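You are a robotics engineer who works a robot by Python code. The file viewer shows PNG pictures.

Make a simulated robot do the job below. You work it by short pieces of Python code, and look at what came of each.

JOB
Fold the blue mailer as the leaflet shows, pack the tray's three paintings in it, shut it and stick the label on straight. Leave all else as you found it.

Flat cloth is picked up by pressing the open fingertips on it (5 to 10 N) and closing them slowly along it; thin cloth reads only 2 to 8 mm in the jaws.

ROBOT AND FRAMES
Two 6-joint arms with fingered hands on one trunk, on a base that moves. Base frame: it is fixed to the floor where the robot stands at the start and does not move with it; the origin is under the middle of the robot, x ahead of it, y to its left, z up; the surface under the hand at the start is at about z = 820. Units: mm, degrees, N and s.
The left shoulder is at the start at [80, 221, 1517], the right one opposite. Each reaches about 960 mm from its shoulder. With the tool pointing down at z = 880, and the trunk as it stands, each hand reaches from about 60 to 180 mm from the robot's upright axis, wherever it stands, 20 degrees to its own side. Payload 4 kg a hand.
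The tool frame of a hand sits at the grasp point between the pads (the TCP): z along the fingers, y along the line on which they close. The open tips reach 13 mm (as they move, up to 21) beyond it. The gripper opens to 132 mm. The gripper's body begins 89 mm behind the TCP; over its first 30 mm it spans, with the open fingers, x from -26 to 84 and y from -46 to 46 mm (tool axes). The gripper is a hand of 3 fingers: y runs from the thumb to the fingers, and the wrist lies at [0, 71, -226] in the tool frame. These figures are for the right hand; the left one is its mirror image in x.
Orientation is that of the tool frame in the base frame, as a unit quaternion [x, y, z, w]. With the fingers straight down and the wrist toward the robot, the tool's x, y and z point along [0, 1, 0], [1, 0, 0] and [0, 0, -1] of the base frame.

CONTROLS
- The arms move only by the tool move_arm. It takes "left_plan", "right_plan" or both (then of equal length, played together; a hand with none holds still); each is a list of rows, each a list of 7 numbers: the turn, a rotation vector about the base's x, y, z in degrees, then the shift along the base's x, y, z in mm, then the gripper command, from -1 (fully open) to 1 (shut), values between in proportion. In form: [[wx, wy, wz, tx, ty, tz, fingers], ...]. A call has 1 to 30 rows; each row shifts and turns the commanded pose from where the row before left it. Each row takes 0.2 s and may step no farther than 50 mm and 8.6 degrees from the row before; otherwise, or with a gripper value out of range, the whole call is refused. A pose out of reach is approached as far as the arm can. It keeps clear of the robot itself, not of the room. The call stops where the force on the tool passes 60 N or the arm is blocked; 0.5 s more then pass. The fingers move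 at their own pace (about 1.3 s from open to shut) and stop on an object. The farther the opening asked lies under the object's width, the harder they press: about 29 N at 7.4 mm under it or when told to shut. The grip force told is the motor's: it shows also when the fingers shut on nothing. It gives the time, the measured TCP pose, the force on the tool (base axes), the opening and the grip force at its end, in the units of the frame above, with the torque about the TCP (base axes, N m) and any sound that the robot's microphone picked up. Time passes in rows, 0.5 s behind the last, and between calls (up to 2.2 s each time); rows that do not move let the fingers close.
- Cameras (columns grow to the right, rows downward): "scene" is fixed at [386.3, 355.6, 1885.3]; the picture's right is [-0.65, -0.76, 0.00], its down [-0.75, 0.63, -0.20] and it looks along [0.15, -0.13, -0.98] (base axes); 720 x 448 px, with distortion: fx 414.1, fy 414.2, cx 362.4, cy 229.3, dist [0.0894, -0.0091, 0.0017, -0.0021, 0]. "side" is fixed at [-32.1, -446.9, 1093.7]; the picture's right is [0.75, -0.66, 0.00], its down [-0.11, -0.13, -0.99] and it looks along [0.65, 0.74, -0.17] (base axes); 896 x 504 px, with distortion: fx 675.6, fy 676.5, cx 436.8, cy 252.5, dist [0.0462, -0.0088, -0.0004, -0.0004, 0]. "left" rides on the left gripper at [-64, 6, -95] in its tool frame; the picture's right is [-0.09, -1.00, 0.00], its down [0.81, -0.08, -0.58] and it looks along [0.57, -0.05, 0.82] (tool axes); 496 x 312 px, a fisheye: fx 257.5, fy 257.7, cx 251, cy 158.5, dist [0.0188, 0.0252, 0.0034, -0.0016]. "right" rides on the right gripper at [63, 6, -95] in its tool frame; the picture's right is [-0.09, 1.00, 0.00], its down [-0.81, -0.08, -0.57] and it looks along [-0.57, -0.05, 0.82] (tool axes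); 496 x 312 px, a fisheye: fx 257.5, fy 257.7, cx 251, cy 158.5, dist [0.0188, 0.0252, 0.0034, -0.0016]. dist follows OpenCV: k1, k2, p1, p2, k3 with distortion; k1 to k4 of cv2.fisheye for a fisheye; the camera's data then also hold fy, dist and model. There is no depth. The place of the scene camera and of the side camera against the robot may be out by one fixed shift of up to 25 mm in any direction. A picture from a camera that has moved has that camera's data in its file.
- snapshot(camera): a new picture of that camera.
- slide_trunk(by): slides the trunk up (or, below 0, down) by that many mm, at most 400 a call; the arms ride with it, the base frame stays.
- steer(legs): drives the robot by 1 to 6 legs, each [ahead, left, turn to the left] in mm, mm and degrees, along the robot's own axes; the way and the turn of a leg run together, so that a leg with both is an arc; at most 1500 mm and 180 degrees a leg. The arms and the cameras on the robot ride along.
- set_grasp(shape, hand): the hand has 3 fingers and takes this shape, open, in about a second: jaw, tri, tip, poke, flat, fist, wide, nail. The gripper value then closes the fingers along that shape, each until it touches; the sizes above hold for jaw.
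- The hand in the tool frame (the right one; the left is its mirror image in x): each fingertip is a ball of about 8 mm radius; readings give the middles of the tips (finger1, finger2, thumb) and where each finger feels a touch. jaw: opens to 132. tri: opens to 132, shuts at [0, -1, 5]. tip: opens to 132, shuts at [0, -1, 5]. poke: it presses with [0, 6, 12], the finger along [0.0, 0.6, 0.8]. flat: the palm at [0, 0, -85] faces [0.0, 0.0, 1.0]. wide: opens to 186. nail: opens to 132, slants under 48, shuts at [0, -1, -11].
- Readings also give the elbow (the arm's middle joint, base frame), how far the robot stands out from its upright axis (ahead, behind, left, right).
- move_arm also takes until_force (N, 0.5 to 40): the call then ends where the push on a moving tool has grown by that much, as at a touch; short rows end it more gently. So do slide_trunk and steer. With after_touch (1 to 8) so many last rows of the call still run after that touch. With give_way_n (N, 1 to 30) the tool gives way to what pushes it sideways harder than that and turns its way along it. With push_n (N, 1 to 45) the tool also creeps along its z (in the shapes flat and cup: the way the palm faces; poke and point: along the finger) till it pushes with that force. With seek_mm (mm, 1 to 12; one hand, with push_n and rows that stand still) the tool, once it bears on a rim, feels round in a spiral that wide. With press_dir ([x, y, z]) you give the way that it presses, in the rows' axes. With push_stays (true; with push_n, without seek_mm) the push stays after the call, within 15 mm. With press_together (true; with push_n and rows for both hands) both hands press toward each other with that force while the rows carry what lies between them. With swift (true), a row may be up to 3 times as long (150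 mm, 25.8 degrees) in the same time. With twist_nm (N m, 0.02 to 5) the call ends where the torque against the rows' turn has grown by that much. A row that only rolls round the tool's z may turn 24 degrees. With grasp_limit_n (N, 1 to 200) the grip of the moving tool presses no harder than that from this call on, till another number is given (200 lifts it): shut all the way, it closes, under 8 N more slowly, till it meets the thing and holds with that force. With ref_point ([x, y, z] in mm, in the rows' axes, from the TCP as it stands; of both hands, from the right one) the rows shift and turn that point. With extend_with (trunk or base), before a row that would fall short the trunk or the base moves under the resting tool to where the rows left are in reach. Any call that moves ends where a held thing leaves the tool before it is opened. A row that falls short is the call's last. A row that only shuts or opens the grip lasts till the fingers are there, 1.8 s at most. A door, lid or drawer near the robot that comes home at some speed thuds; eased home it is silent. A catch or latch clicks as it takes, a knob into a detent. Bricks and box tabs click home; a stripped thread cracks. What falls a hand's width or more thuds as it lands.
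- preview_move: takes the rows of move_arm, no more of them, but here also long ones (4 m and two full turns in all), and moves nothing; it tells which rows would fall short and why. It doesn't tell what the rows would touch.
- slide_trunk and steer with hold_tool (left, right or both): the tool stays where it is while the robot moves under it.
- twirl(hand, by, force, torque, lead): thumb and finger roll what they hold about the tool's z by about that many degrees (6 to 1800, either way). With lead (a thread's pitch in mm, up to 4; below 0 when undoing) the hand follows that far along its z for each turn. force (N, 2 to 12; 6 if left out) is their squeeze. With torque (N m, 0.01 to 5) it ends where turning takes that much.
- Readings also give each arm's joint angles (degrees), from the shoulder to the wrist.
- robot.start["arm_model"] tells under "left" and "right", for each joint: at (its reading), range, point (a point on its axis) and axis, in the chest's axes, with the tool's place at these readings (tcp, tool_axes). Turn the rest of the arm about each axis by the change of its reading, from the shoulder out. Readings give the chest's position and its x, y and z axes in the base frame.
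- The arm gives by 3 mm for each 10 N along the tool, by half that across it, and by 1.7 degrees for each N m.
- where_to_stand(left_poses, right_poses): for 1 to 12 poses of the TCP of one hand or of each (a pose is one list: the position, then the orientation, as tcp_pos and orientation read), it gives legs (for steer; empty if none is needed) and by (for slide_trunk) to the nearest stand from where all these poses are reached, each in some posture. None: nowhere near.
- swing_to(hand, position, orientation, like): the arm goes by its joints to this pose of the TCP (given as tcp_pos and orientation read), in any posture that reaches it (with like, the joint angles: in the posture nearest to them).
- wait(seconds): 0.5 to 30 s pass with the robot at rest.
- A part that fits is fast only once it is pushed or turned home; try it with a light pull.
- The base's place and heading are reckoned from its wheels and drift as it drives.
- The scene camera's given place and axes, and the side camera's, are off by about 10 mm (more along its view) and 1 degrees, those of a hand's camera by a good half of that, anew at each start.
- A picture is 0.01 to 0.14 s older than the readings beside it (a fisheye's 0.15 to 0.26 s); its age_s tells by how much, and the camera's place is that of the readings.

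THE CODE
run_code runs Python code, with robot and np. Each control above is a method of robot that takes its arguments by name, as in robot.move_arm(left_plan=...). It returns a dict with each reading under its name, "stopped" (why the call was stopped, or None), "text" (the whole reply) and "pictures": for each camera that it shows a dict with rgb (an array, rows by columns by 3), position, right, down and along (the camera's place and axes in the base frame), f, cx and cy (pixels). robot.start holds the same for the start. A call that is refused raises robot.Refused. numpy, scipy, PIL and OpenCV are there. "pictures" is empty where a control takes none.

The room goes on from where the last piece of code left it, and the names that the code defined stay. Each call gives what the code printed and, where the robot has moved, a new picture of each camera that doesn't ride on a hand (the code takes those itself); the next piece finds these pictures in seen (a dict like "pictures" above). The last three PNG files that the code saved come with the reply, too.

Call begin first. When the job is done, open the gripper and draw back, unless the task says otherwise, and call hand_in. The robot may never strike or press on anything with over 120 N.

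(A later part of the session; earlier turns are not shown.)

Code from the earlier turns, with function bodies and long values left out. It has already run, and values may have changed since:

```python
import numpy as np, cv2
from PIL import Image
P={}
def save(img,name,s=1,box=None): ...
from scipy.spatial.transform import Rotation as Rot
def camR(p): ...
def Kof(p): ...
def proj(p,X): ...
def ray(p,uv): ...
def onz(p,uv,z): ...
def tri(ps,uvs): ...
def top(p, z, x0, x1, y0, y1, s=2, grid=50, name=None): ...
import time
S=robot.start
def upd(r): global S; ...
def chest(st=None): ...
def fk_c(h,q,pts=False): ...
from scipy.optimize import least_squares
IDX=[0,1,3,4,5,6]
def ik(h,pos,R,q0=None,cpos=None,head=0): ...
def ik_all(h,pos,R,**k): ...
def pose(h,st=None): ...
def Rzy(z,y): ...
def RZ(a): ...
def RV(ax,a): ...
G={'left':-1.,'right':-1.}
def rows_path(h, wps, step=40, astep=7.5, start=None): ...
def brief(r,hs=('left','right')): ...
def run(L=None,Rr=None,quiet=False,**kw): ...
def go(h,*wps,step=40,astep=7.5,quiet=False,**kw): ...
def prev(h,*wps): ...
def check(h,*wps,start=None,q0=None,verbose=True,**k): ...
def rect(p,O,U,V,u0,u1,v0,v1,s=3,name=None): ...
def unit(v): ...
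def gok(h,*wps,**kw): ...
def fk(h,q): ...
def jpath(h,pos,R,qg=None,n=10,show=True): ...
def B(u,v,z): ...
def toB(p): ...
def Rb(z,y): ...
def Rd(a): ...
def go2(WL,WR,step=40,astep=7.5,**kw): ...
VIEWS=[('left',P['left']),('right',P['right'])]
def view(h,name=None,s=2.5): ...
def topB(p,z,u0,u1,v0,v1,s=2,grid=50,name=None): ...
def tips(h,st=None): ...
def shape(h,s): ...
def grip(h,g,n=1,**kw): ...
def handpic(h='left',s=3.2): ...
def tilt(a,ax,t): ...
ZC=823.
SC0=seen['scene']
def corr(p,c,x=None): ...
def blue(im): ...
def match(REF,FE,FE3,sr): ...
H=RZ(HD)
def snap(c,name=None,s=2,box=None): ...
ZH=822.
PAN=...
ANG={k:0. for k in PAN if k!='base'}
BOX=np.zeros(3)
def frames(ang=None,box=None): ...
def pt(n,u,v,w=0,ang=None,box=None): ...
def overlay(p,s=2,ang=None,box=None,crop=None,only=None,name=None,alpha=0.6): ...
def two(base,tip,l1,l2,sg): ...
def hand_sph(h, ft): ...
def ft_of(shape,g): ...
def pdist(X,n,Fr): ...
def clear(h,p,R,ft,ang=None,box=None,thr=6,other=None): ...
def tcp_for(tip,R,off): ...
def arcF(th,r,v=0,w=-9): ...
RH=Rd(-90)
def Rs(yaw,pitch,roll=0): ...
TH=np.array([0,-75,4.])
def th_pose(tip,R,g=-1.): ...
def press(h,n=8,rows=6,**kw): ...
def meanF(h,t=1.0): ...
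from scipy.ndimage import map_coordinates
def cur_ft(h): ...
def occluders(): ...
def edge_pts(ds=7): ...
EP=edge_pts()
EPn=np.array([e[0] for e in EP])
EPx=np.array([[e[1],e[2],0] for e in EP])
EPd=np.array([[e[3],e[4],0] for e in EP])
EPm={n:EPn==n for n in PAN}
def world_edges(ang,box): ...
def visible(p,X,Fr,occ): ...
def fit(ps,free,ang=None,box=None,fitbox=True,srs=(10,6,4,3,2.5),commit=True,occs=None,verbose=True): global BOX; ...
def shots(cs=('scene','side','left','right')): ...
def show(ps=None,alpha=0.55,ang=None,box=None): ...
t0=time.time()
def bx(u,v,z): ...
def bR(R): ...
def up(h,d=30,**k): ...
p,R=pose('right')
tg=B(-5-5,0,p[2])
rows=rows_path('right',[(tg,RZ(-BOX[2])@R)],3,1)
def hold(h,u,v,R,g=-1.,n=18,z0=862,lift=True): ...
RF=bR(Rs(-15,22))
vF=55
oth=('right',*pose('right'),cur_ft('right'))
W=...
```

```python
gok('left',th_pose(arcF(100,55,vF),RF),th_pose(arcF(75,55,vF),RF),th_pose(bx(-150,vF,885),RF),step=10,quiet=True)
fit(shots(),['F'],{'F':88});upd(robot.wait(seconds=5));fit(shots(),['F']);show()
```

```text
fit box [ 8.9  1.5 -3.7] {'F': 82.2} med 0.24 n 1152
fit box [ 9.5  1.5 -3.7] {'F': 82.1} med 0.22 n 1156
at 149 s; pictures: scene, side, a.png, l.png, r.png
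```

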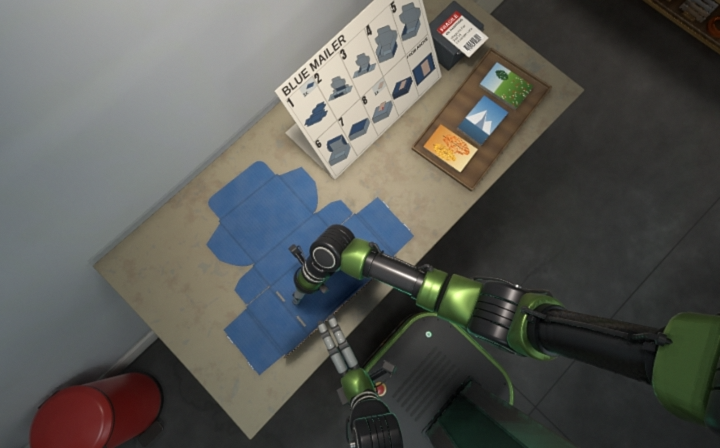

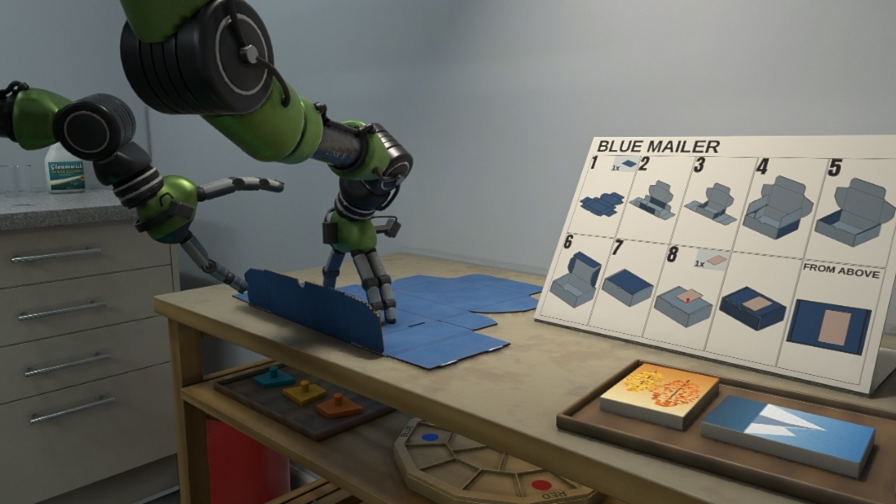

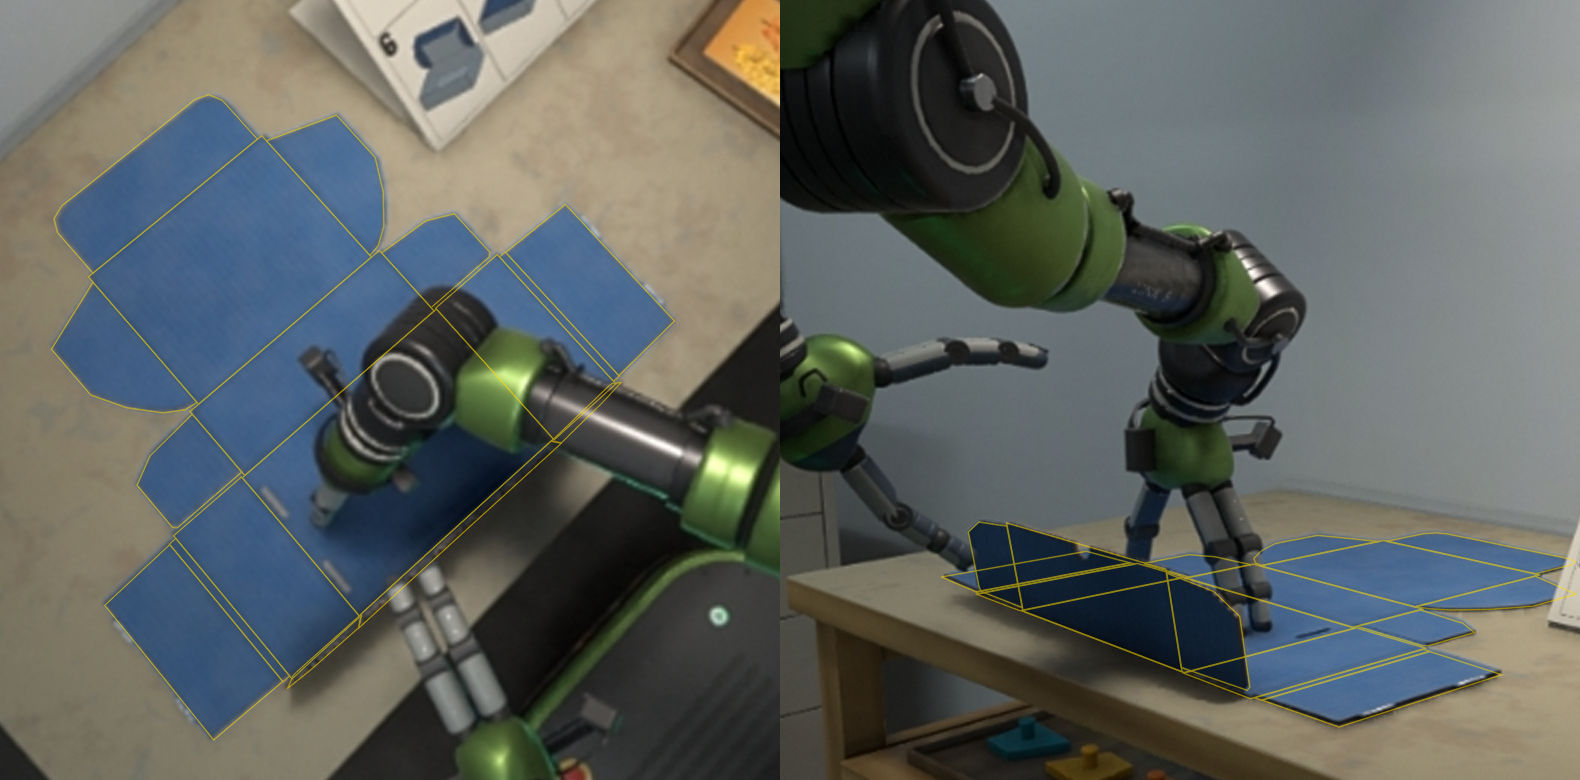

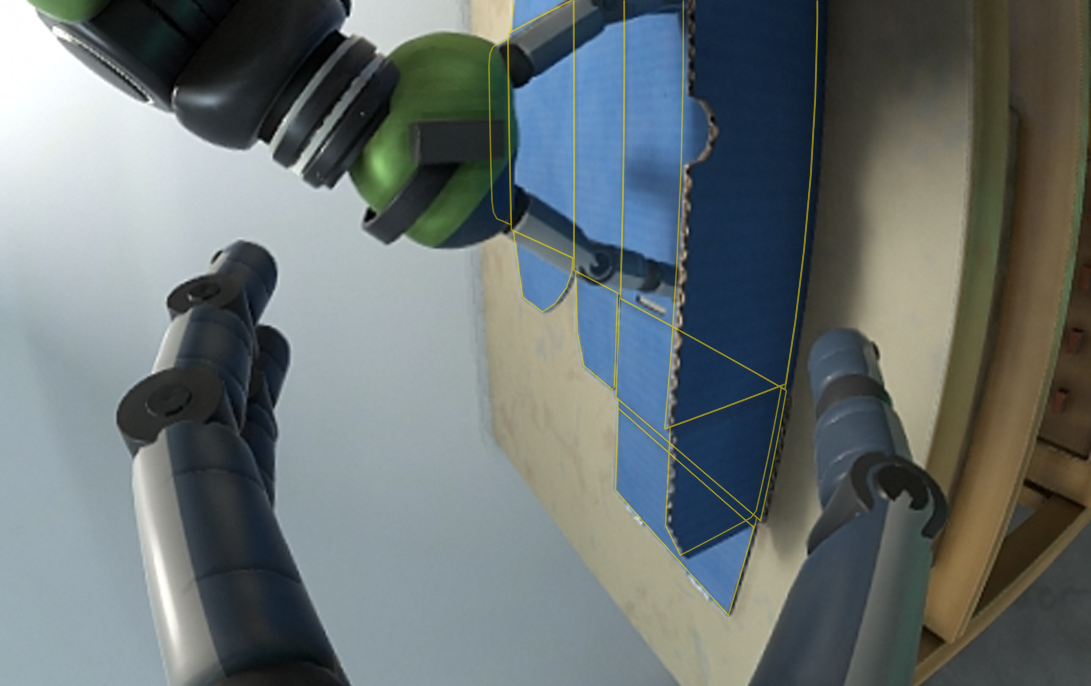

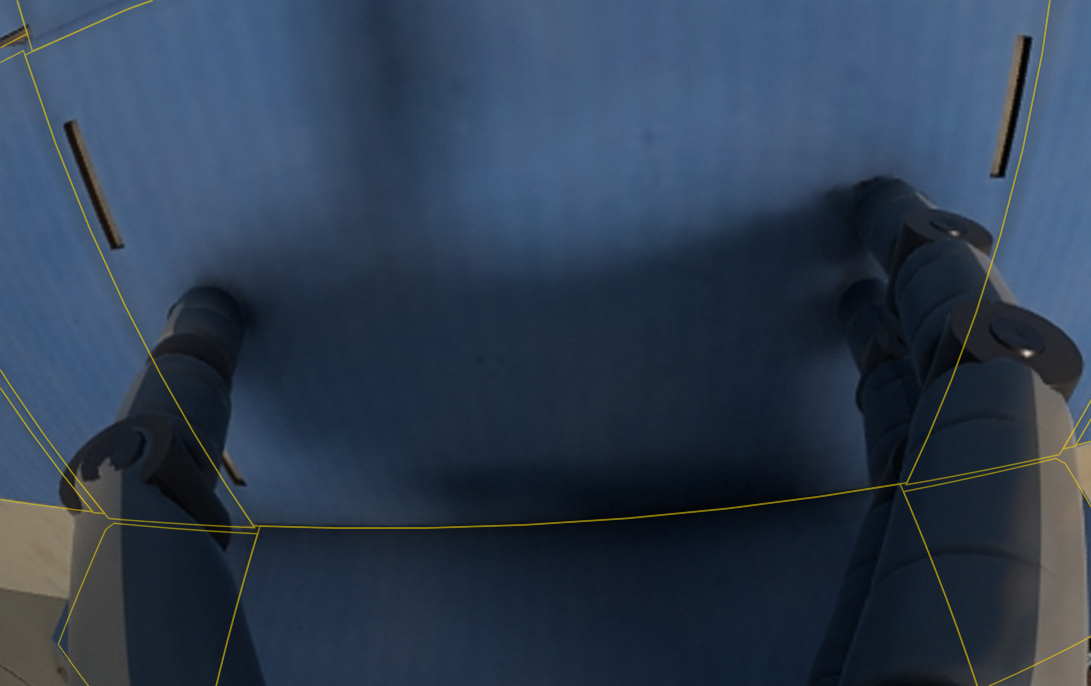

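```python
def oth_of(h):
    o='right' if h=='left' else 'left';return (o,*pose(o),cur_ft(o))
def pathclear(h,W,ft=None,angs=None,thr=4,ignore=(),start=None):
    p,R=start or pose(h);out={};oth=oth_of(h)
    for i,w in enumerate(W):
        rows=rows_path(h,[w],12,6,start=(p,R))
        for r in rows:
            p=p+np.array(r[3:6]);R=Rot.from_rotvec(np.radians(r[:3])).as_matrix()@R
            f=ft or ft_of(S[h+'_shape'],r[6])
            for k,v in clear(h,p,R,f,angs[i] if angs else None,thr=thr,other=oth).items():
                if k.split(':')[0] in ignore: continue
                if k not in out or v<out[k][0]: out[k]=(v,i)
    return out
def safe(h,W,ignore=(),angs=None,thr=3,ft=None,**kw):
    c=pathclear(h,W,ft,angs,thr,ignore)
    if c: print('CLASH',c);raise RuntimeError('clearance, not run')
    kw.setdefault('quiet',True);r=gok(h,*W,**kw)
    if r['stopped']: print('STOPPED',r['stopped'])
    for k in r:
        if 'out of reach' in k or 'sound' in k or 'heard' in k: print(k,r[k])
    return r
RF=bR(Rs(-3,22));vF=70
W=[th_pose(arcF(th,55,vF),RF) for th in (70,80,90,100,110,120,126,131.5)]
safe('left',W,ignore=('F',),step=8);print(meanF('left'))
fit(shots(),['F'],{'F':130})
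safe('left',[th_pose(arcF(105,55,vF),RF),th_pose(arcF(80,55,vF),RF),th_pose(bx(-150,vF,885),RF)],ignore=('F',),step=10)
fit(shots(),['F'],{'F':88});
```

```text
[-4.9  0.5  1.4]
fit box [ 8.8  2.1 -3.8] {'F': 131.4} med 0.22 n 1015
fit box [ 9.8  2.2 -3.8] {'F': 89.4} med 0.24 n 1117
at 157 s; pictures: scene, side
```

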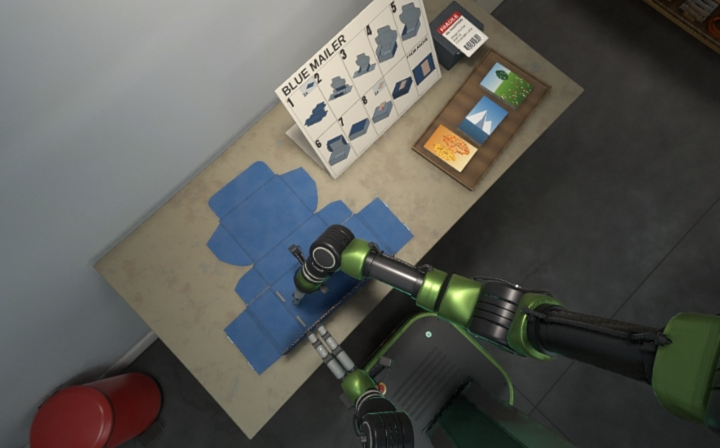

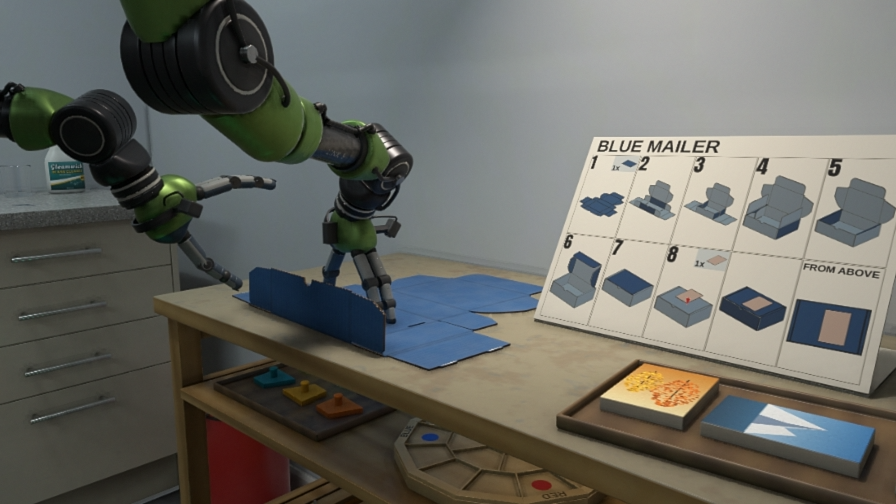

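```python
def arcK(th,r,v,w=-9): return pt('K',76+r,v,w,{'K':th})
def Rk(roll,pitch=8,yaw=-90): return RV(H@RZ(BOX[2])@[0,1,0],-roll)@bR(Rs(yaw,pitch))
RHk=RV(H@RZ(BOX[2])@[0,1,0],-33)@bR(Rd(90))
pHk=bx(-5,0,ZC+8)-RHk@[6,0,4.5]
print('holder',clear('right',pHk,RHk,ft_of('jaw',-1),{'K':0},thr=12),clear('right',pHk,RHk,ft_of('jaw',-1),{'K':131},thr=12))
oth=('right',pHk,RHk,ft_of('jaw',-1))
P1=[(0,0),(30,0),(60,5),(80,15),(97,30)];P2=[(55,-55),(75,-40),(95,-20),(115,0),(131,12)]
for th,ro in P1+P2:
    w=th_pose(arcK(th,55,82)+[0,0,18*(th==0)],Rk(ro));print(th,ro,clear('left',w[0],w[1],ft_of('jaw',-1),{'K':th},thr=10,other=oth))
for fw,dz in [(0,-200),(70,-200),(70,-280)]:
    cp=np.array([3.3,331,1516.6+dz])+H@[fw,0,0];print('stand',fw,dz)
    print(' hold',[np.round(q)[IDX] for q in ik_all('right',pHk,RHk,cpos=cp,head=5)])
    for tip,R in [(bx(131,200,830),Rk(0)),(arcK(97,55,82),Rk(30)),(arcK(50,55,82),Rk(-55)),(arcK(131,55,82),Rk(12)),(bx(0,280,830),Rk(0))]:
        q,e=ik('left',*th_pose(tip,R)[:2],[0,30,0,70,-60,-70,-30],cpos=cp,head=5);print('  ',np.round(q)[IDX],round(e))
```

```text
holder {'base:f3': -3.0, 'base:t3': 4.0, 'F:f1': 9.0, 'F:cam': 12.0, 'table:f3': -1.0, 'table:t3': 6.0} {'base:f3': -3.0, 'base:t3': 4.0, 'F:f1': 9.0, 'F:cam': 12.0, 'lid:body': -18.0, 'lid:wrist': -15.0, 'T:body': -7.0, 'T:wrist': -26.0, 'table:f3': -1.0, 'table:t3': 6.0}
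0 0 {'K:t2': 9.0, 'K:t3': 0.0, 'eKL:t2': 9.0, 'eKL:t3': 9.0, 'table:t3': 2.0}
30 0 {'K:t2': -9.0, 'K:t3': -7.0, 'lid:t2': 6.0, 'lid:t3': 6.0, 'eKL:t1': -2.0, 'eKL:t2': -10.0, 'eKL:t3': -9.0, 'WL:t2': 6.0, 'WL:t3': 7.0}
60 5 {'K:t2': -7.0, 'K:t3': -6.0, 'lid:t2': 4.0, 'lid:t3': 4.0, 'eKL:t1': -6.0, 'eKL:t2': -10.0, 'eKL:t3': -6.0, 'WL:t1': 6.0, 'WL:t2': 2.0, 'WL:t3': 4.0}
80 15 {'K:t2': -6.0, 'K:t3': -4.0, 'lid:t2': 4.0, 'lid:t3': 4.0, 'eKL:t1': -5.0, 'eKL:t2': -8.0, 'eKL:t3': -5.0, 'WL:t1': 4.0, 'WL:t2': 1.0, 'WL:t3': 4.0}
97 30 {'K:t2': -5.0, 'K:t3': -4.0, 'lid:t2': 4.0, 'lid:t3': 4.0, 'eKL:t1': -5.0, 'eKL:t2': -8.0, 'eKL:t3': -4.0, 'WL:t1': 4.0, 'WL:t2': 1.0, 'WL:t3': 4.0}
55 -55 {'K:t2': 2.0, 'K:t3': 0.0, 'lid:t2': 8.0, 'lid:t3': 7.0, 'eKL:t1': 6.0, 'eKL:t2': 2.0, 'eKL:t3': 4.0, 'WL:t2': 7.0, 'WL:t3': 8.0, 'WL:cam': 5.0}
75 -40 {'K:t2': 3.0, 'K:t3': 0.0, 'lid:t2': 9.0, 'lid:t3': 8.0, 'eKL:t1': 8.0, 'eKL:t2': 3.0, 'eKL:t3': 4.0, 'WL:t2': 8.0, 'WL:t3': 9.0, 'WL:cam': -2.0}
95 -20 {'K:t2': 3.0, 'K:t3': 0.0, 'lid:t2': 9.0, 'lid:t3': 8.0, 'eKL:t1': 8.0, 'eKL:t2': 3.0, 'eKL:t3': 4.0, 'WL:t2': 8.0, 'WL:t3': 9.0, 'WL:cam': -2.0}
115 0 {'K:t2': 3.0, 'K:t3': 0.0, 'lid:t2': 9.0, 'lid:t3': 8.0, 'eKL:t1': 8.0, 'eKL:t2': 3.0, 'eKL:t3': 4.0, 'WL:t2': 8.0, 'WL:t3': 9.0, 'WL:cam': -2.0}
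131 12 {'K:t2': 4.0, 'K:t3': 0.0, 'lid:t2': 9.0, 'lid:t3': 9.0, 'eKL:t1': 9.0, 'eKL:t2': 4.0, 'eKL:t3': 5.0, 'WL:t2': 8.0, 'WL:t3': 10.0, 'WL:cam': -5.0}
stand 0 -200
 hold [array([ -45.,    9.,  100.,  -54., -114.,  -51.]), array([-45.,   9., 100., 126., 114., 129.])]
   [  17.   40.   48.   40. -103. -107.] 0
   [  10.   11.   99.   48.  -91. -106.] 0
   [   5.   58.   12.   42. -112.  -68.] 48
   [   9.   14.   96.   45. -105.  -93.] 0
   [  31.   23.   74.   41. -115. -112.] 20
stand 70 -200
 hold []
   [  19.   27.   71.   41. -112. -102.] 0
   [  11.    1.  111.   48.  -94. -105.] 0
   [   5.   58.    6.   40. -115.  -75.] 8
   [  11.    4.  109.   46. -108.  -92.] 0
   [  36.   11.   90.   43. -115. -113.] 44
stand 70 -280
 hold []
   [  20.   27.   82.   47. -115.  -94.] 22
   [  11.    5.  120.   50. -103.  -95.] 0
   [   4.   65.    2.   41. -115.  -77.] 37
   [  11.    8.  118.   50. -115.  -82.] 5
   [  36.    9.  102.   52. -115. -102.] 77
at 157 s; pictures: none, as the robot has not moved
```

```python
E,e=tri([corr(SC0,'scene'),corr(VIEWS[0][1],'left')],[[380,389],[219.5,106.5]]);print(E,e)
ol=onz(corr(SC0,'scene'),[[359,378],[365,358],[385,335],[410,317],[430,312],[450,320],[490,350],[512,385],[362,410],[385,445]],E[2]-20)
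print((ol-[1.8,329.4,0])@RZ(5))
def stand_score(keys,fw,lf,hd,dz,q0s):
    cp=np.array([3.3,331,1516.6+dz])+H@[fw,lf,0];worst=99;Q=[]
    for (h,p,R),q0 in zip(keys,q0s):
        q,e=ik(h,p,R,q0,cpos=cp,head=5+hd);m=min(115-abs(q[5]),abs(q[5])-15,(q[3]-20)/2,172-abs(q[6]),(140-q[3]))-e
        worst=min(worst,m);Q.append(np.round(q[IDX]).astype(int).tolist())
        if worst<-5: break
    return worst,Q
keys=[('left',*th_pose(arcK(55,58,85),Rk(-50))[:2]),('right',pHk,RHk),('left',*th_pose(bx(131,200,830),Rk(0))[:2]),('left',*th_pose(arcK(131,55,82),Rk(12))[:2]),('left',*th_pose(arcK(97,55,82),Rk(30))[:2])]
q0s=[[5,40,0,40,42,-100,-70],[-45,9,0,100,-54,-100,-51]]+[[10,20,0,70,45,-100,-100]]*3
res_=[]
t0=time.time()
for fw in (40,80):
  for lf in (0,100,200):
    for hd in (0,-15):
      for dz in (-80,-160):
        w,Q=stand_score(keys,fw,lf,hd,dz,q0s);res_.append((round(w),fw,lf,hd,dz,Q))
for r_ in sorted(res_,reverse=True)[:6]: print(r_)
print(time.time()-t0)
```

```text
[130.8 476.  252.4] [5.4, 5.4]
[[ 216.8  167.   232.4]
 [ 250.   100.4  232.4]
 [ 253.1  -13.5  232.4]
 [ 229.8 -130.4  232.4]
 [ 187.  -198.9  232.4]
 [ 111.6 -230.8  232.4]
 [ -68.9 -254.4  232.4]
 [-205.7 -216.6  232.4]
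 [ 131.9  237.8  232.4]
 [  -8.2  262.   232.4]]
(1, 80, 200, -15, -160, [[4, 34, 47, 54, -114, -54], [-37, -10, 115, -50, -94, -61], [16, 11, 88, 43, -100, -88], [-2, -6, 113, 38, -86, -77], [-3, -9, 114, 36, -70, -89]])
(-1, 40, 200, -15, -160, [[4, 50, 18, 50, -106, -66], [-35, -5, 110, -49, -93, -62], [16, 17, 79, 42, -98, -89], [-1, 0, 107, 39, -87, -78], [-1, -3, 109, 37, -72, -91]])
(-3, 40, 100, -15, -160, [[14, 46, 26, 45, -115, -70], [-49, 2, 102, -52, -103, -53], [27, 19, 76, 42, -105, -99], [15, -2, 109, 43, -96, -89], [15, -5, 111, 45, -82, -103]])
(-6, 80, 100, 0, -160, [[-4, 53, 12, 45, -108, -72]])
(-7, 80, 100, -15, -80, [[14, 45, 12, 42, -104, -79]])
(-7, 80, 0, 0, -160, [[5, 53, 12, 39, -114, -79]])
2.035991668701172
at 157 s; pictures: none, as the robot has not moved
```

```python
def sdist(h,p,R,ft,n,ang,tags=None):
    # signed gap of the hand to the outer face of panel n (positive = clear)
    C,r,tag=hand_sph(h,ft);X=p+C@R.T;Rn,t=frames(ang)[n];Y=(X-t)@Rn
    d=pdist(X,n,frames(ang))+1;lat=np.sqrt(np.maximum(0,d*d-Y[:,2]**2))
    k=(lat<r)&np.array([tg in (tags or ('t2','t3')) for tg in tag])
    return (-Y[k,2]-1-np.sqrt(r[k]**2-lat[k]**2)).min() if k.any() else None
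def Kpose(th,roll,pitch,phi,r=55,v=88,extra=0):
    Rn,_=frames({'K':th})['K'];R=RV(Rn[:,0],-phi)@Rk(roll,pitch)
    w=th_pose(arcK(th,r,v),R);g=sdist('left',w[0],R,ft_of('jaw',-1),'K',{'K':th})
    return (w[0]+Rn[:,2]*(g+extra),R,-1.)
gH=-0.3
pHk=bx(-2,-35,ZC+9)-RHk@[6,0,4.5];oth=('right',pHk,RHk,ft_of('jaw',gH))
KP=[(20,0,3,0),(35,0,3,5),(50,0,3,8),(65,5,3,10),(80,17,3,10),(95,30,5,10),(110,42,6,10),(120,50,8,10),(131,60,10,10)]
for th,ro,pi,ph in KP:
    w=Kpose(th,ro,pi,ph);Rn,_=frames({'K':th})['K']
    print(th,'slope %.0f'%np.degrees(np.arcsin((w[1]@unit([0,-17,51]))@Rn[:,2])),toB(w[0]+w[1]@TH),clear('left',w[0],w[1],ft_of('jaw',-1),{'K':th},thr=12,other=oth))
print(clear('right',pHk,RHk,ft_of('jaw',gH),{'K':131},thr=12))
keys=[('left',*th_pose(bx(131,200,830),Rk(0,3))[:2]),('right',pHk,RHk)]+[('left',*Kpose(*k)[:2]) for k in KP[::2]]
q0s=[[10,20,0,70,45,-100,-100],[-45,9,0,100,-54,-100,-51]]+[[10,20,0,70,45,-100,-100]]*5
res_=[]
for fw in (0,50):
  for lf in (0,100,180):
    for hd in (0,-10):
      for dz in (-50,-100,-160):
        w,Q=stand_score(keys,fw,lf,hd,dz,q0s);res_.append((round(w),fw,lf,hd,dz,Q))
for r_ in sorted(res_,reverse=True)[:8]: print(r_)
```

```text
20 slope -20 [148.   81.3 826.9] {'K:t2': 0.0, 'K:t3': -0.0, 'lid:t3': 11.0, 'eKL:t1': -10.0, 'eKL:t2': -10.0, 'eKL:t3': -2.0, 'WL:t2': 11.0, 'table:t2': 5.0, 'table:t3': -2.0}
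35 slope -13 [143.3  81.6 843.6] {'K:t2': 1.0, 'K:t3': -0.0, 'lid:t3': 10.0, 'eKL:t1': -11.0, 'eKL:t2': -8.0, 'eKL:t3': -2.0, 'WL:t2': 9.0, 'WL:t3': 11.0}
50 slope -6 [134.3  82.2 857.7] {'K:t2': 2.0, 'K:t3': -0.0, 'lid:t3': 9.0, 'eKL:t1': -5.0, 'eKL:t2': -4.0, 'eKL:t3': -1.0, 'WL:t2': 8.0, 'WL:t3': 10.0}
65 slope -1 [122.6  83.  868.1] {'K:t2': 2.0, 'K:t3': -0.0, 'lid:t3': 9.0, 'eKL:t1': -2.0, 'eKL:t2': -1.0, 'eKL:t3': 0.0, 'WL:t2': 8.0, 'WL:t3': 10.0}
80 slope -0 [109.7  83.8 874.6] {'K:t2': 2.0, 'K:t3': 0.0, 'lid:t3': 9.0, 'eKL:t1': -1.0, 'eKL:t2': -1.0, 'eKL:t3': 1.0, 'WL:t2': 8.0, 'WL:t3': 10.0}
95 slope -0 [ 95.5  84.8 877.6] {'K:t2': 2.0, 'K:t3': 0.0, 'lid:t2': 12.0, 'lid:t3': 8.0, 'eKL:t1': -0.0, 'eKL:t2': -1.0, 'eKL:t3': 0.0, 'WL:f1': 9.0, 'WL:t2': 7.0, 'WL:t3': 9.0}
110 slope 0 [ 81.   85.7 876.7] {'K:t2': 2.0, 'K:t3': 0.0, 'lid:t2': 11.0, 'lid:t3': 8.0, 'eKL:t1': 1.0, 'eKL:t2': -1.0, 'eKL:t3': 1.0, 'WL:f1': 3.0, 'WL:t2': 7.0, 'WL:t3': 8.0}
120 slope 0 [ 71.6  86.3 874.1] {'K:t2': 2.0, 'K:t3': 0.0, 'lid:t2': 11.0, 'lid:t3': 8.0, 'eKL:t1': 2.0, 'eKL:t2': -1.0, 'eKL:t3': 1.0, 'WL:f1': -1.0, 'WL:t1': 11.0, 'WL:t2': 6.0, 'WL:t3': 7.0, 'WL:body': 11.0}
131 slope 0 [ 62.1  87.  869.4] {'K:t2': 2.0, 'K:t3': 0.0, 'lid:t2': 10.0, 'lid:t3': 7.0, 'eFL:cam': 1.0, 'eKL:t1': 2.0, 'eKL:t2': -1.0, 'eKL:t3': 0.0, 'WL:f1': -2.0, 'WL:f2': 12.0, 'WL:t1': 9.0, 'WL:t2': 5.0, 'WL:t3': 6.0, 'WL:body': 7.0}
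{'base:f3': -2.0, 'base:t3': 5.0, 'F:cam': 10.0, 'lid:f1': 11.0, 'lid:body': -15.0, 'lid:wrist': -18.0, 'T:body': -10.0, 'T:wrist': -29.0, 'table:f3': -0.0, 'table:t3': 7.0}
(20, 50, 180, 0, -160, [[2, 25, 64, 47, -94, -94], [-19, -16, 120, -49, -92, -62], [-10, 26, 62, 47, -84, -87], [-9, 27, 62, 52, -90, -92], [-10, 17, 81, 50, -87, -99], [-13, 2, 100, 45, -70, -112], [-17, -9, 106, 44, -50, -125]])
(20, 50, 180, -10, -100, [[14, 21, 61, 47, -90, -101], [-29, -11, 105, -49, -85, -55], [1, 21, 60, 48, -80, -93], [2, 22, 60, 52, -87, -98], [1, 11, 79, 51, -83, -106], [-1, -4, 97, 49, -65, -121], [-6, -14, 101, 52, -43, -137]])
(19, 50, 100, -10, -100, [[23, 23, 57, 45, -95, -108], [-41, -5, 100, -50, -95, -47], [10, 19, 62, 47, -87, -99], [11, 21, 61, 51, -94, -103], [12, 11, 80, 51, -91, -112], [12, -5, 98, 52, -75, -130], [10, -16, 102, 59, -57, -149]])
(19, 0, 180, -10, -160, [[13, 28, 59, 47, -94, -97], [-26, -3, 108, -48, -90, -65], [2, 28, 59, 47, -85, -89], [3, 30, 58, 52, -91, -94], [2, 19, 78, 50, -88, -101], [0, 4, 98, 46, -72, -114], [-4, -7, 105, 46, -52, -128]])
(18, 50, 180, -10, -160, [[14, 19, 74, 47, -97, -93], [-29, -10, 115, -49, -92, -63], [1, 19, 73, 47, -88, -85], [2, 20, 73, 52, -94, -89], [2, 11, 89, 50, -89, -98], [-1, -4, 106, 46, -72, -113], [-6, -15, 112, 45, -50, -127]])
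(16, 0, 100, -10, -160, [[22, 30, 56, 46, -99, -104], [-37, 2, 103, -51, -98, -57], [10, 27, 61, 47, -91, -94], [11, 29, 59, 52, -98, -99], [11, 18, 79, 51, -95, -106], [11, 3, 99, 51, -80, -122], [10, -9, 106, 54, -63, -139]])
(13, 50, 180, 0, -100, [[2, 28, 49, 47, -85, -103], [-19, -17, 111, -49, -85, -54], [-10, 29, 47, 49, -76, -96], [-9, 31, 46, 53, -83, -101], [-10, 18, 70, 51, -80, -107], [-13, 2, 90, 48, -63, -120], [-17, -8, 96, 51, -43, -135]])
(13, 50, 100, 0, -100, [[10, 30, 45, 45, -90, -110], [-33, -11, 106, -50, -97, -46], [-2, 27, 50, 48, -83, -101], [-1, 29, 49, 51, -90, -106], [0, 17, 72, 51, -88, -112], [-1, 1, 92, 52, -72, -128], [-3, -10, 98, 58, -55, -146]])
at 157 s; pictures: none, as the robot has not moved
```

```python
up('right',30);p,R=pose('right')
safe('right',[(bx(0,0,940),R),(B(-20,-180,1010),Rd(-120))])
p,R=pose('left');safe('left',[(p+[0,0,80],R),(B(-20,130,1060),Rs(-50,20))])
r=upd(robot.steer(legs=[[40,150,0]]));print(r['robot x, y, heading'],r['stopped'])
r=upd(robot.slide_trunk(by=-130,hold_tool='both'));brief(r);print(r['chest position'])
WR=jpath('right',pHk+[0,0,130],RHk,n=14)
print(pathclear('right',WR));check('right',*WR);
```

```text
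[29.2, 484.7, 4.7] None
left p [ 492.7  651.4 1061.2] z [0.66, -0.67, -0.34] y [0.24, -0.24, 0.94] F [0.3, -0.1, 0.8] w 131.2 gf 0.0 q [11, -7, 0, 137, 28, -112, -46]
right p [ 520.7  341.  1008.2] z [0.0, 0.0, -1.0] y [-0.43, -0.9, -0.0] F [0.2, 0.1, 0.5] w 131.6 gf 0.1 q [4, 8, 0, 126, 38, -109, 137]
[31.2, 484.1, 1389.3]
right [ -24.   -8.    0.  130.  -53. -107.  -73.] [[539, 321, 997], [556, 308, 995], [571, 299, 998], [585, 295, 1003], [595, 297, 1010], [602, 304, 1016], [605, 314, 1020], [603, 326, 1021], [597, 339, 1018], [587, 350, 1010], [572, 356, 1000], [553, 358, 989], [532, 353, 978], [508, 342, 969]]
{}
right maxerr 0.0 at 27/28 min [ -24.   -8.  126.  -53. -109.  -73.] max [   3.    8.  130.   34. -107.  130.] end [ -24.   -8.  130.  -53. -107.  -73.] jump 8.0
at 168 s; pictures: scene, side
```

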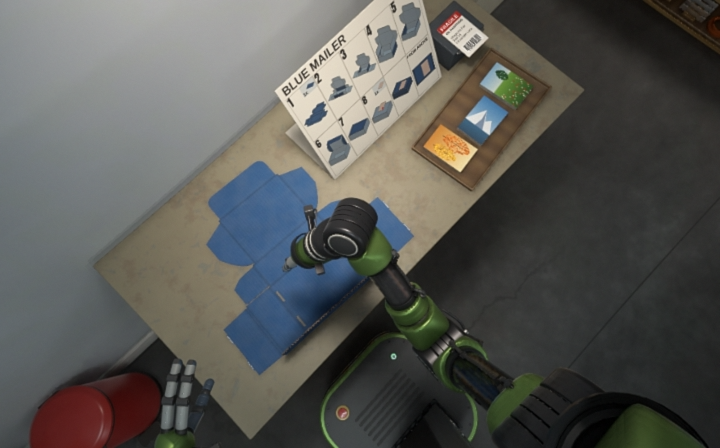

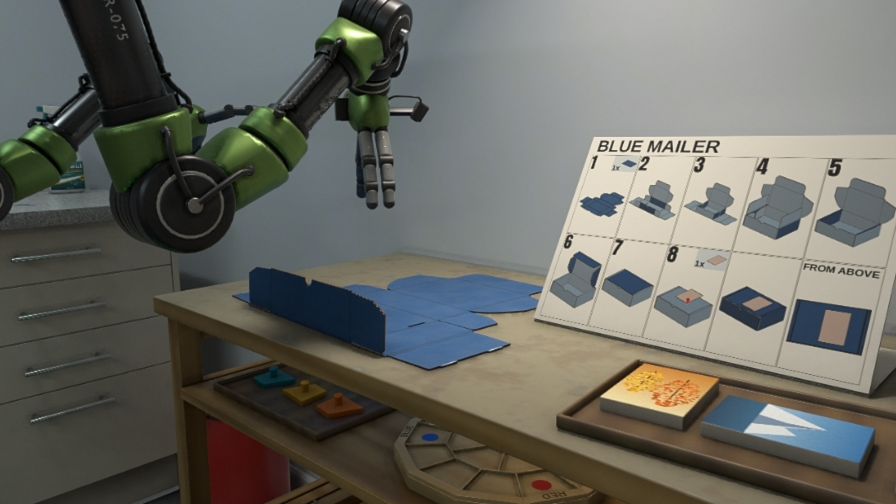

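```python
WR=[(w[0],w[1],gH) for w in WR]
safe('right',WR)
safe('left',[th_pose(bx(120,260,930),Rk(0,8)),th_pose(bx(125,230,865),Rk(0,8))])
ps=shots()
fit(ps[:2],['F'],commit=False);fit(ps[2:],['F'],commit=False);show()
```

```text
fit box [10.4  1.9 -3.9] {'F': 91.0} med 0.21 n 923
fit box [12.  -0.8 -3.4] {'F': 89.4} med 0.38 n 639
at 180 s; pictures: scene, side, a.png, l.png, r.png
```

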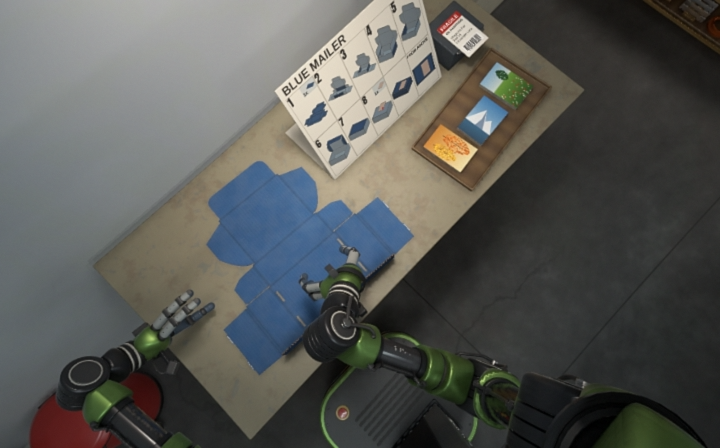

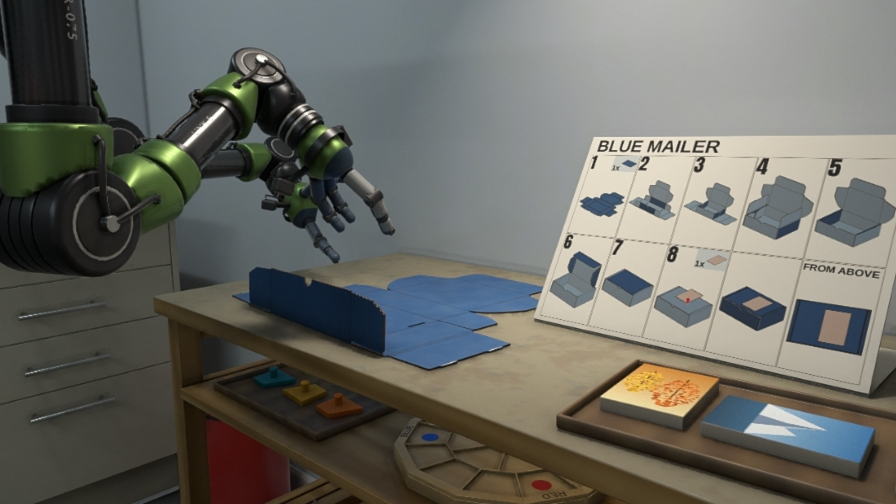

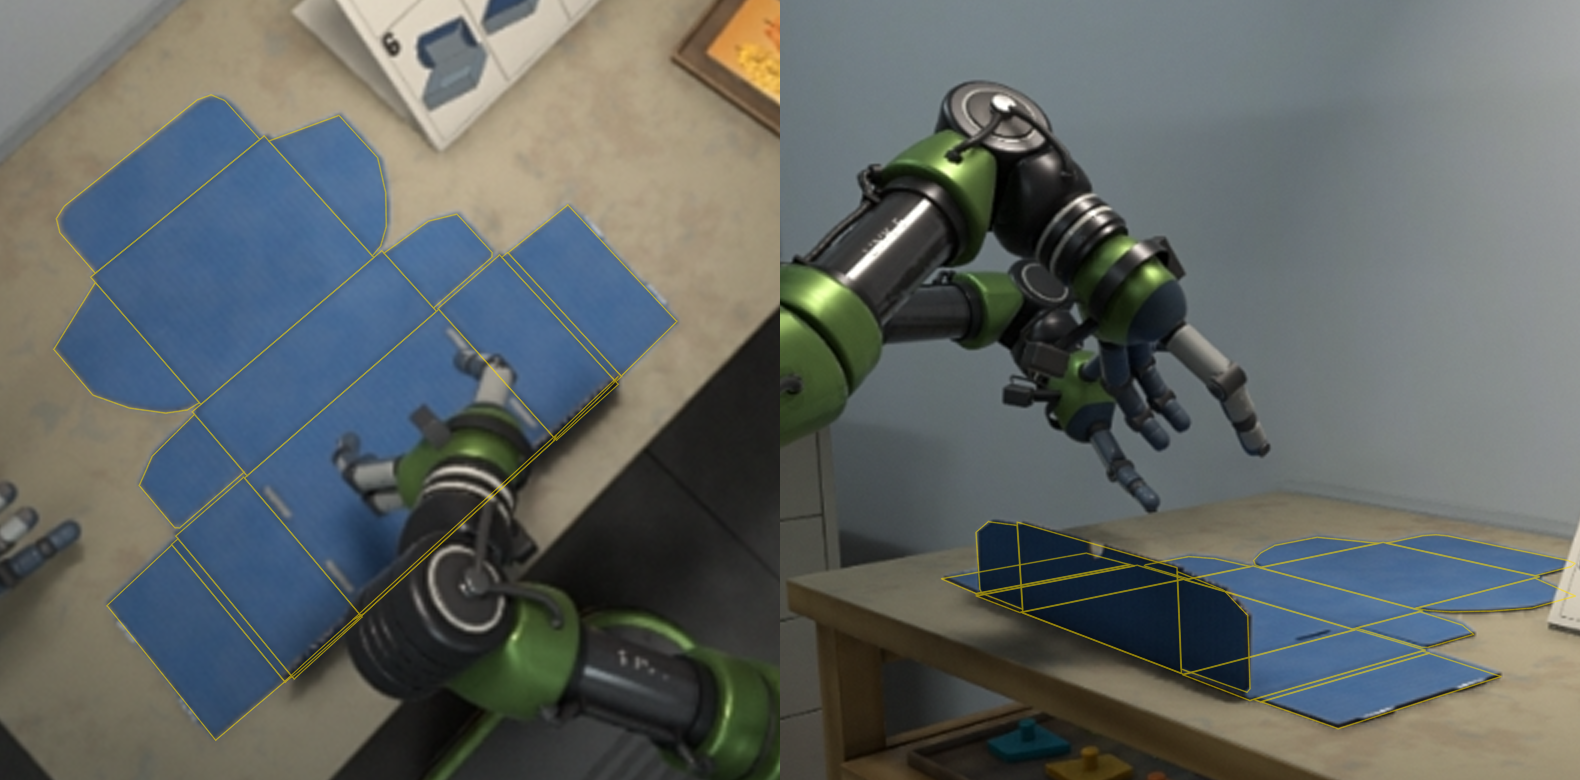

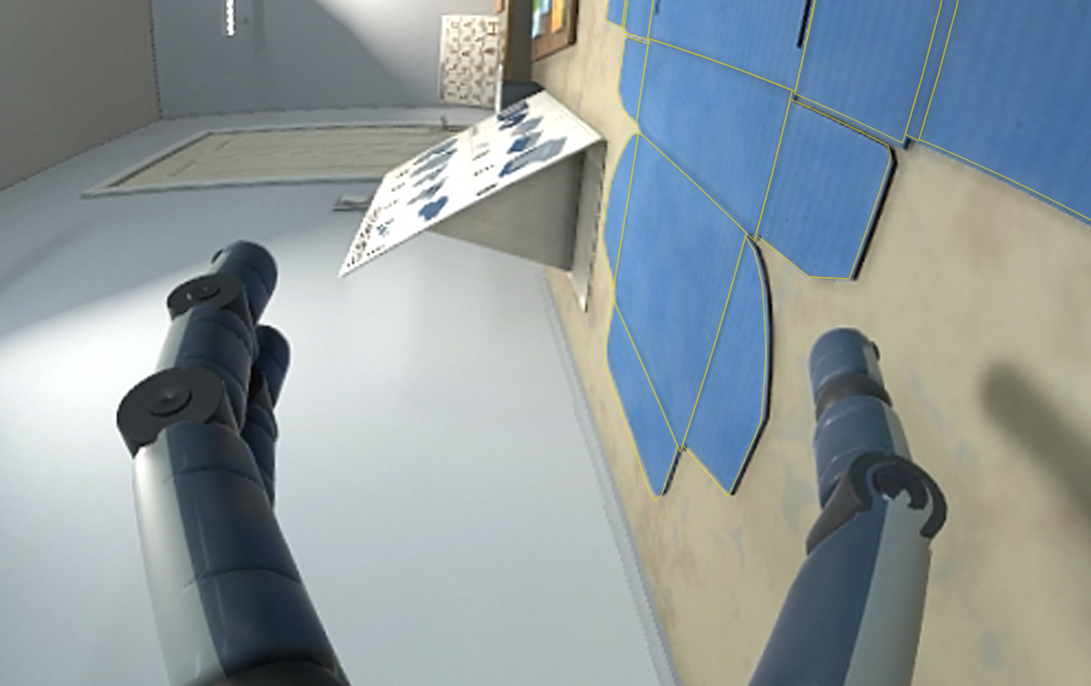

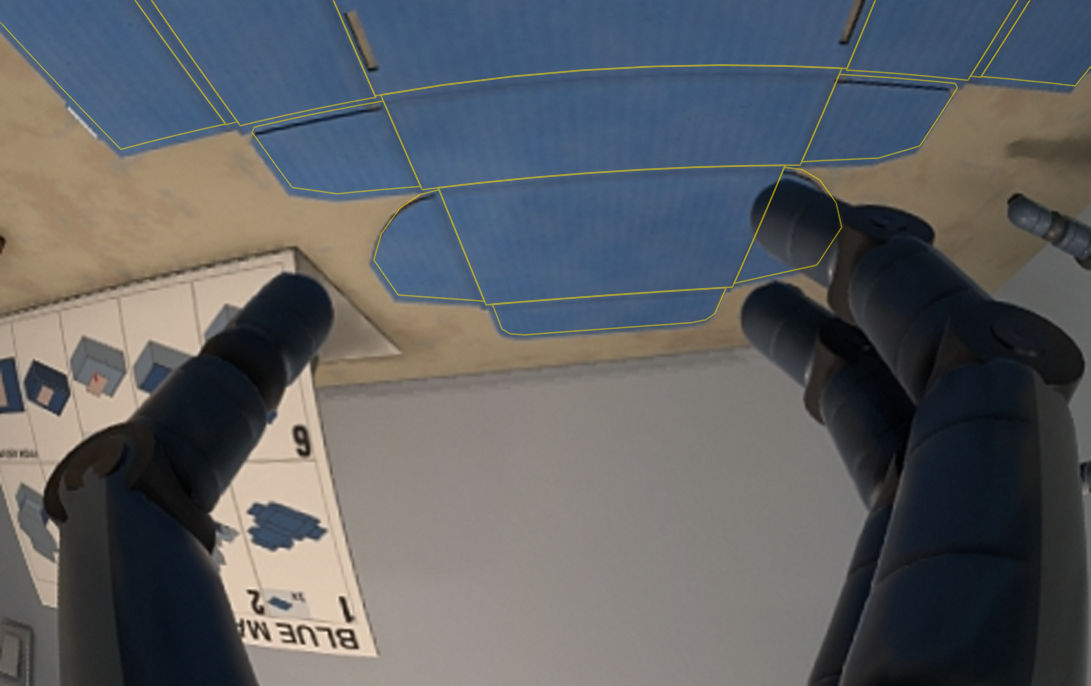

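```python
ODO=(np.eye(3),np.zeros(3))
def snap(c,name=None,s=2,box=None):
    p=corr(robot.snapshot(camera=c)['pictures'][c],c)
    if c in ('scene','side'):
        p['position']=ODO[0]@p['position']+ODO[1]
        for k in ('right','down','along'): p[k]=ODO[0]@p[k]
    P[c]=p
    if name: save(p,name,s,box)
    return p
def resync(ps,free=[],w=1.0):
    global ODO,BOX
    _,bf=fit(ps[:2],free,commit=False);_,bh=fit(ps[2:],free,commit=False);bh=bf+(bh-bf)*w
    Rr=RZ(bh[2]-bf[2]);t=B(bh[0],bh[1],0)-Rr@B(bf[0],bf[1],0)
    ODO=(Rr@ODO[0],Rr@ODO[1]+t);BOX=bh
resync(ps)
RHk=RV(H@RZ(BOX[2])@[1,0,0],3.5)@RV(H@RZ(BOX[2])@[0,1,0],-33)@bR(Rd(90))
pHk=bx(-2,-35,ZC+9)-RHk@[6,0,4.5]
safe('right',[(pHk+[0,0,40],RHk,gH),(pHk+[0,0,7],RHk,gH)],ignore=('base','table'),step=20)
press('right',22,rows=8,press_dir=[0,0,-1]);print(toB(tips('right')))
Rn0=Rk(0,10)
safe('left',[th_pose(bx(118,200,838),Rn0)],ignore=('table',),step=15)
r=gok('left',th_pose(bx(118,200,826),Rn0),step=1.5,until_force=2.5);print(toB(tips('left'))[2])
snap('left','l.png',5,(330,90,496,260));snap('right','r.png',2.2);
```

```text
fit box [10.9  1.7 -3.8] {} med 0.21 n 915
fit box [12.  -0.8 -3.4] {} med 0.38 n 638
right p [511.  338.5 840.2] z [0.55, 0.07, -0.83] y [-0.03, 1.0, 0.06] F [-1.5, -2.1, 21.7] w 85.4 gf 0.1 q [-20, -14, 0, 113, -46, -88, -56]
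   left_mean force [-0.02, 0.03, -0.22]
   right_mean force [-0.79, -1.02, 16.41]
   right_still pressing with 22
   right_touch [[15.8, 53.7, 14.2], None, [5.3, -58.1, 13.3]]
   right joints allow a turn about the tool's z of [240.0, -90.0]
[[  5.9  14.9 832.9]
 [ 27.1  12.9 845. ]
 [  9.8 -88.3 833.4]]
left p [622.4 567.8 902.1] z [0.02, -0.98, -0.18] y [0.0, -0.18, 0.98] F [-0.1, -0.3, 2.1] w 131.4 gf 0.0 q [2, 25, 0, 62, 40, -91, -96]
STOPPED stopped in row 9 (left hand): the force on the tool changed by as much as was asked; the commanded pose now lies on the row's line, as far along as the tool got
   left_touch [None, None, [-1.5, -82.0, 10.4]]
   right_still pressing with 22
   right_touch [[16.6, 53.5, 13.8], None, [5.5, -57.9, 14.3]]
   left joints allow a turn about the tool's z of [70.0, -50.0]
   stopped in row 9 (left hand) the force on the tool changed by as much as was asked; the commanded pose now lies on the row's line, as far along as the tool got
[141.9 190.2 829.8]
at 188 s; pictures: scene, side, l.png, r.png
```

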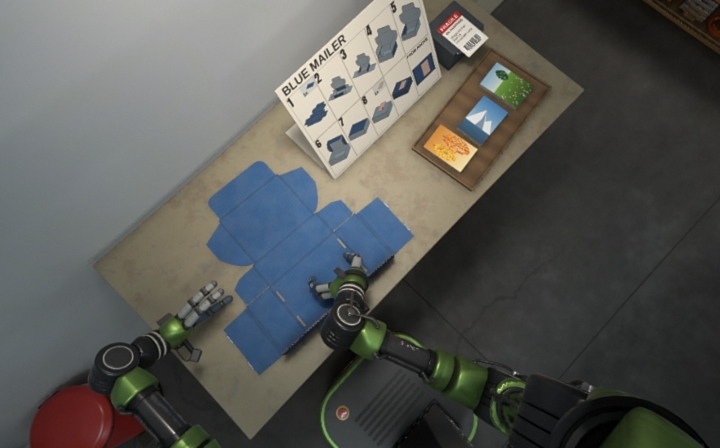

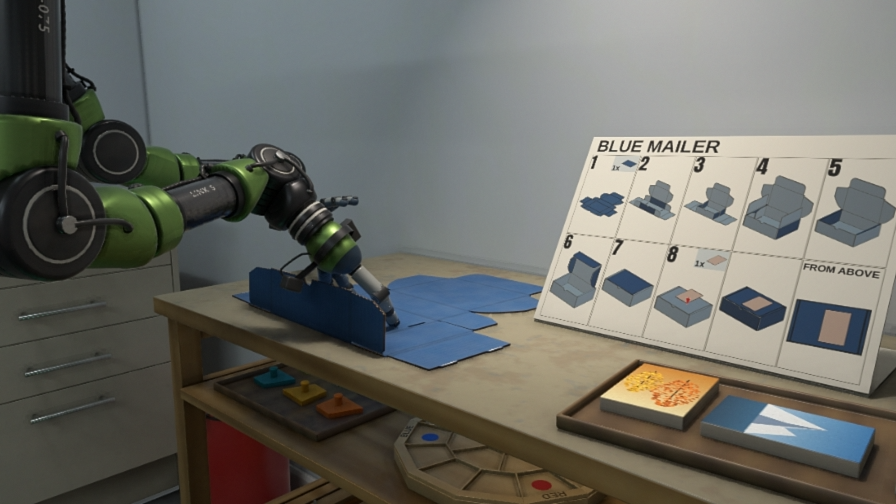

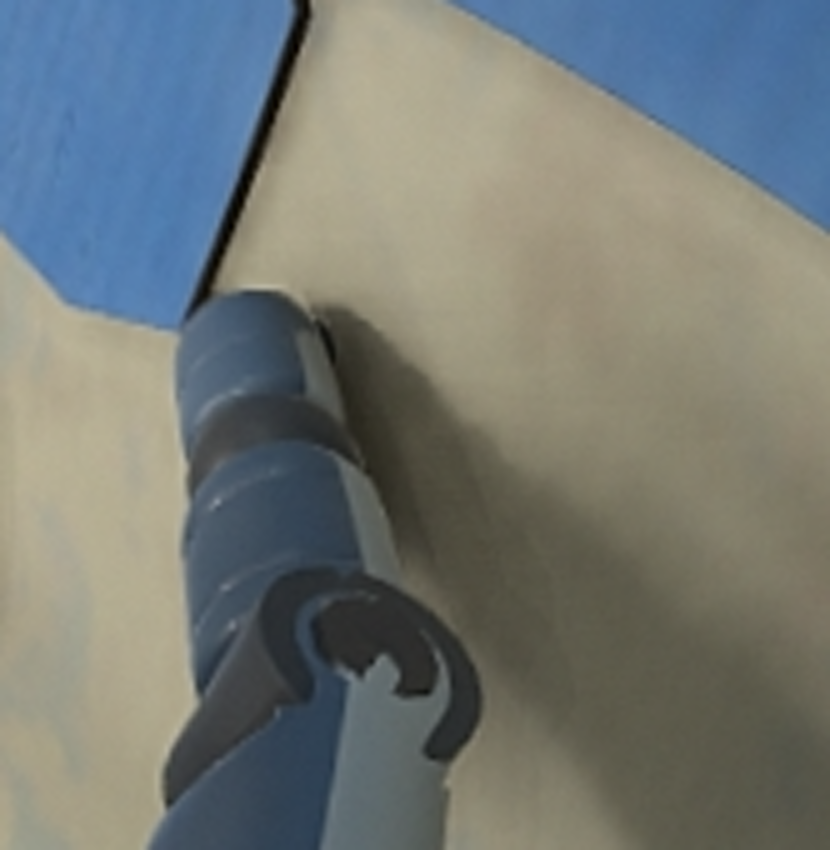

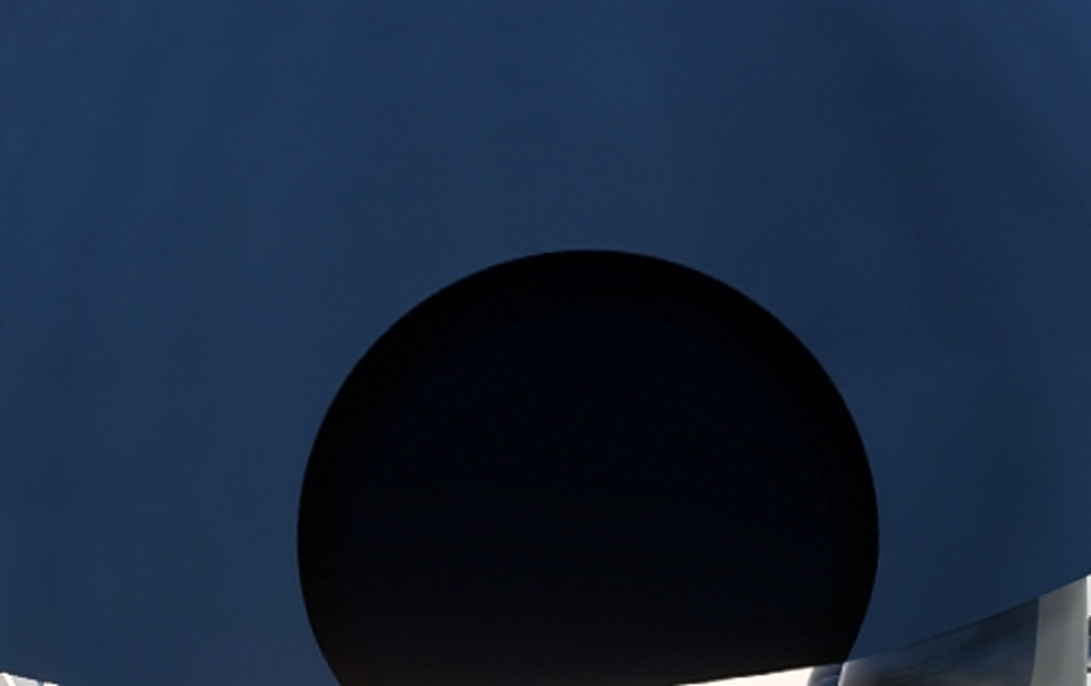

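```python
def bdir(u,v,z=0): return H@RZ(BOX[2])@np.array([u,v,z],float)
def tob(p): return (toB(p)-[BOX[0],BOX[1],0])@RZ(BOX[2])
def slide(h,d,n,push=3,**kw):
    rows=[[0,0,0,*[float(x) for x in np.array(d)/n],G[h]]]*n
    if push: kw.update(push_n=push,press_dir=[0,0,-1])
    r=run(rows if h=='left' else None,rows if h=='right' else None,quiet=True,**kw)
    print(tob(tips(h))[2],'F',np.array(r[h+'_force'])@H,r.get(h+'_touch'),r['stopped']);return r
slide('left',bdir(0,-16),6)
for i in range(3):
    slide('left',bdir(0,-4),3)
snap('left','l.png',5,(300,60,496,260));
```

```text
[119.5 185.2 829.6] F [0.7 1.8 3.9] [None, None, [-1.4, -85.1, 9.2]] None
[119.  181.5 829.8] F [-0.4  4.1  4.6] [None, None, [-1.3, -83.3, 10.1]] None
[119.4 181.4 831.5] F [-0.5  7.6  6.4] [None, None, [1.0, -82.6, 9.7]] None
[117.8 180.9 830.6] F [-0.6 10.5  5.1] [None, None, [-1.4, -84.3, 8.9]] None
at 194 s; pictures: scene, side, l.png
```

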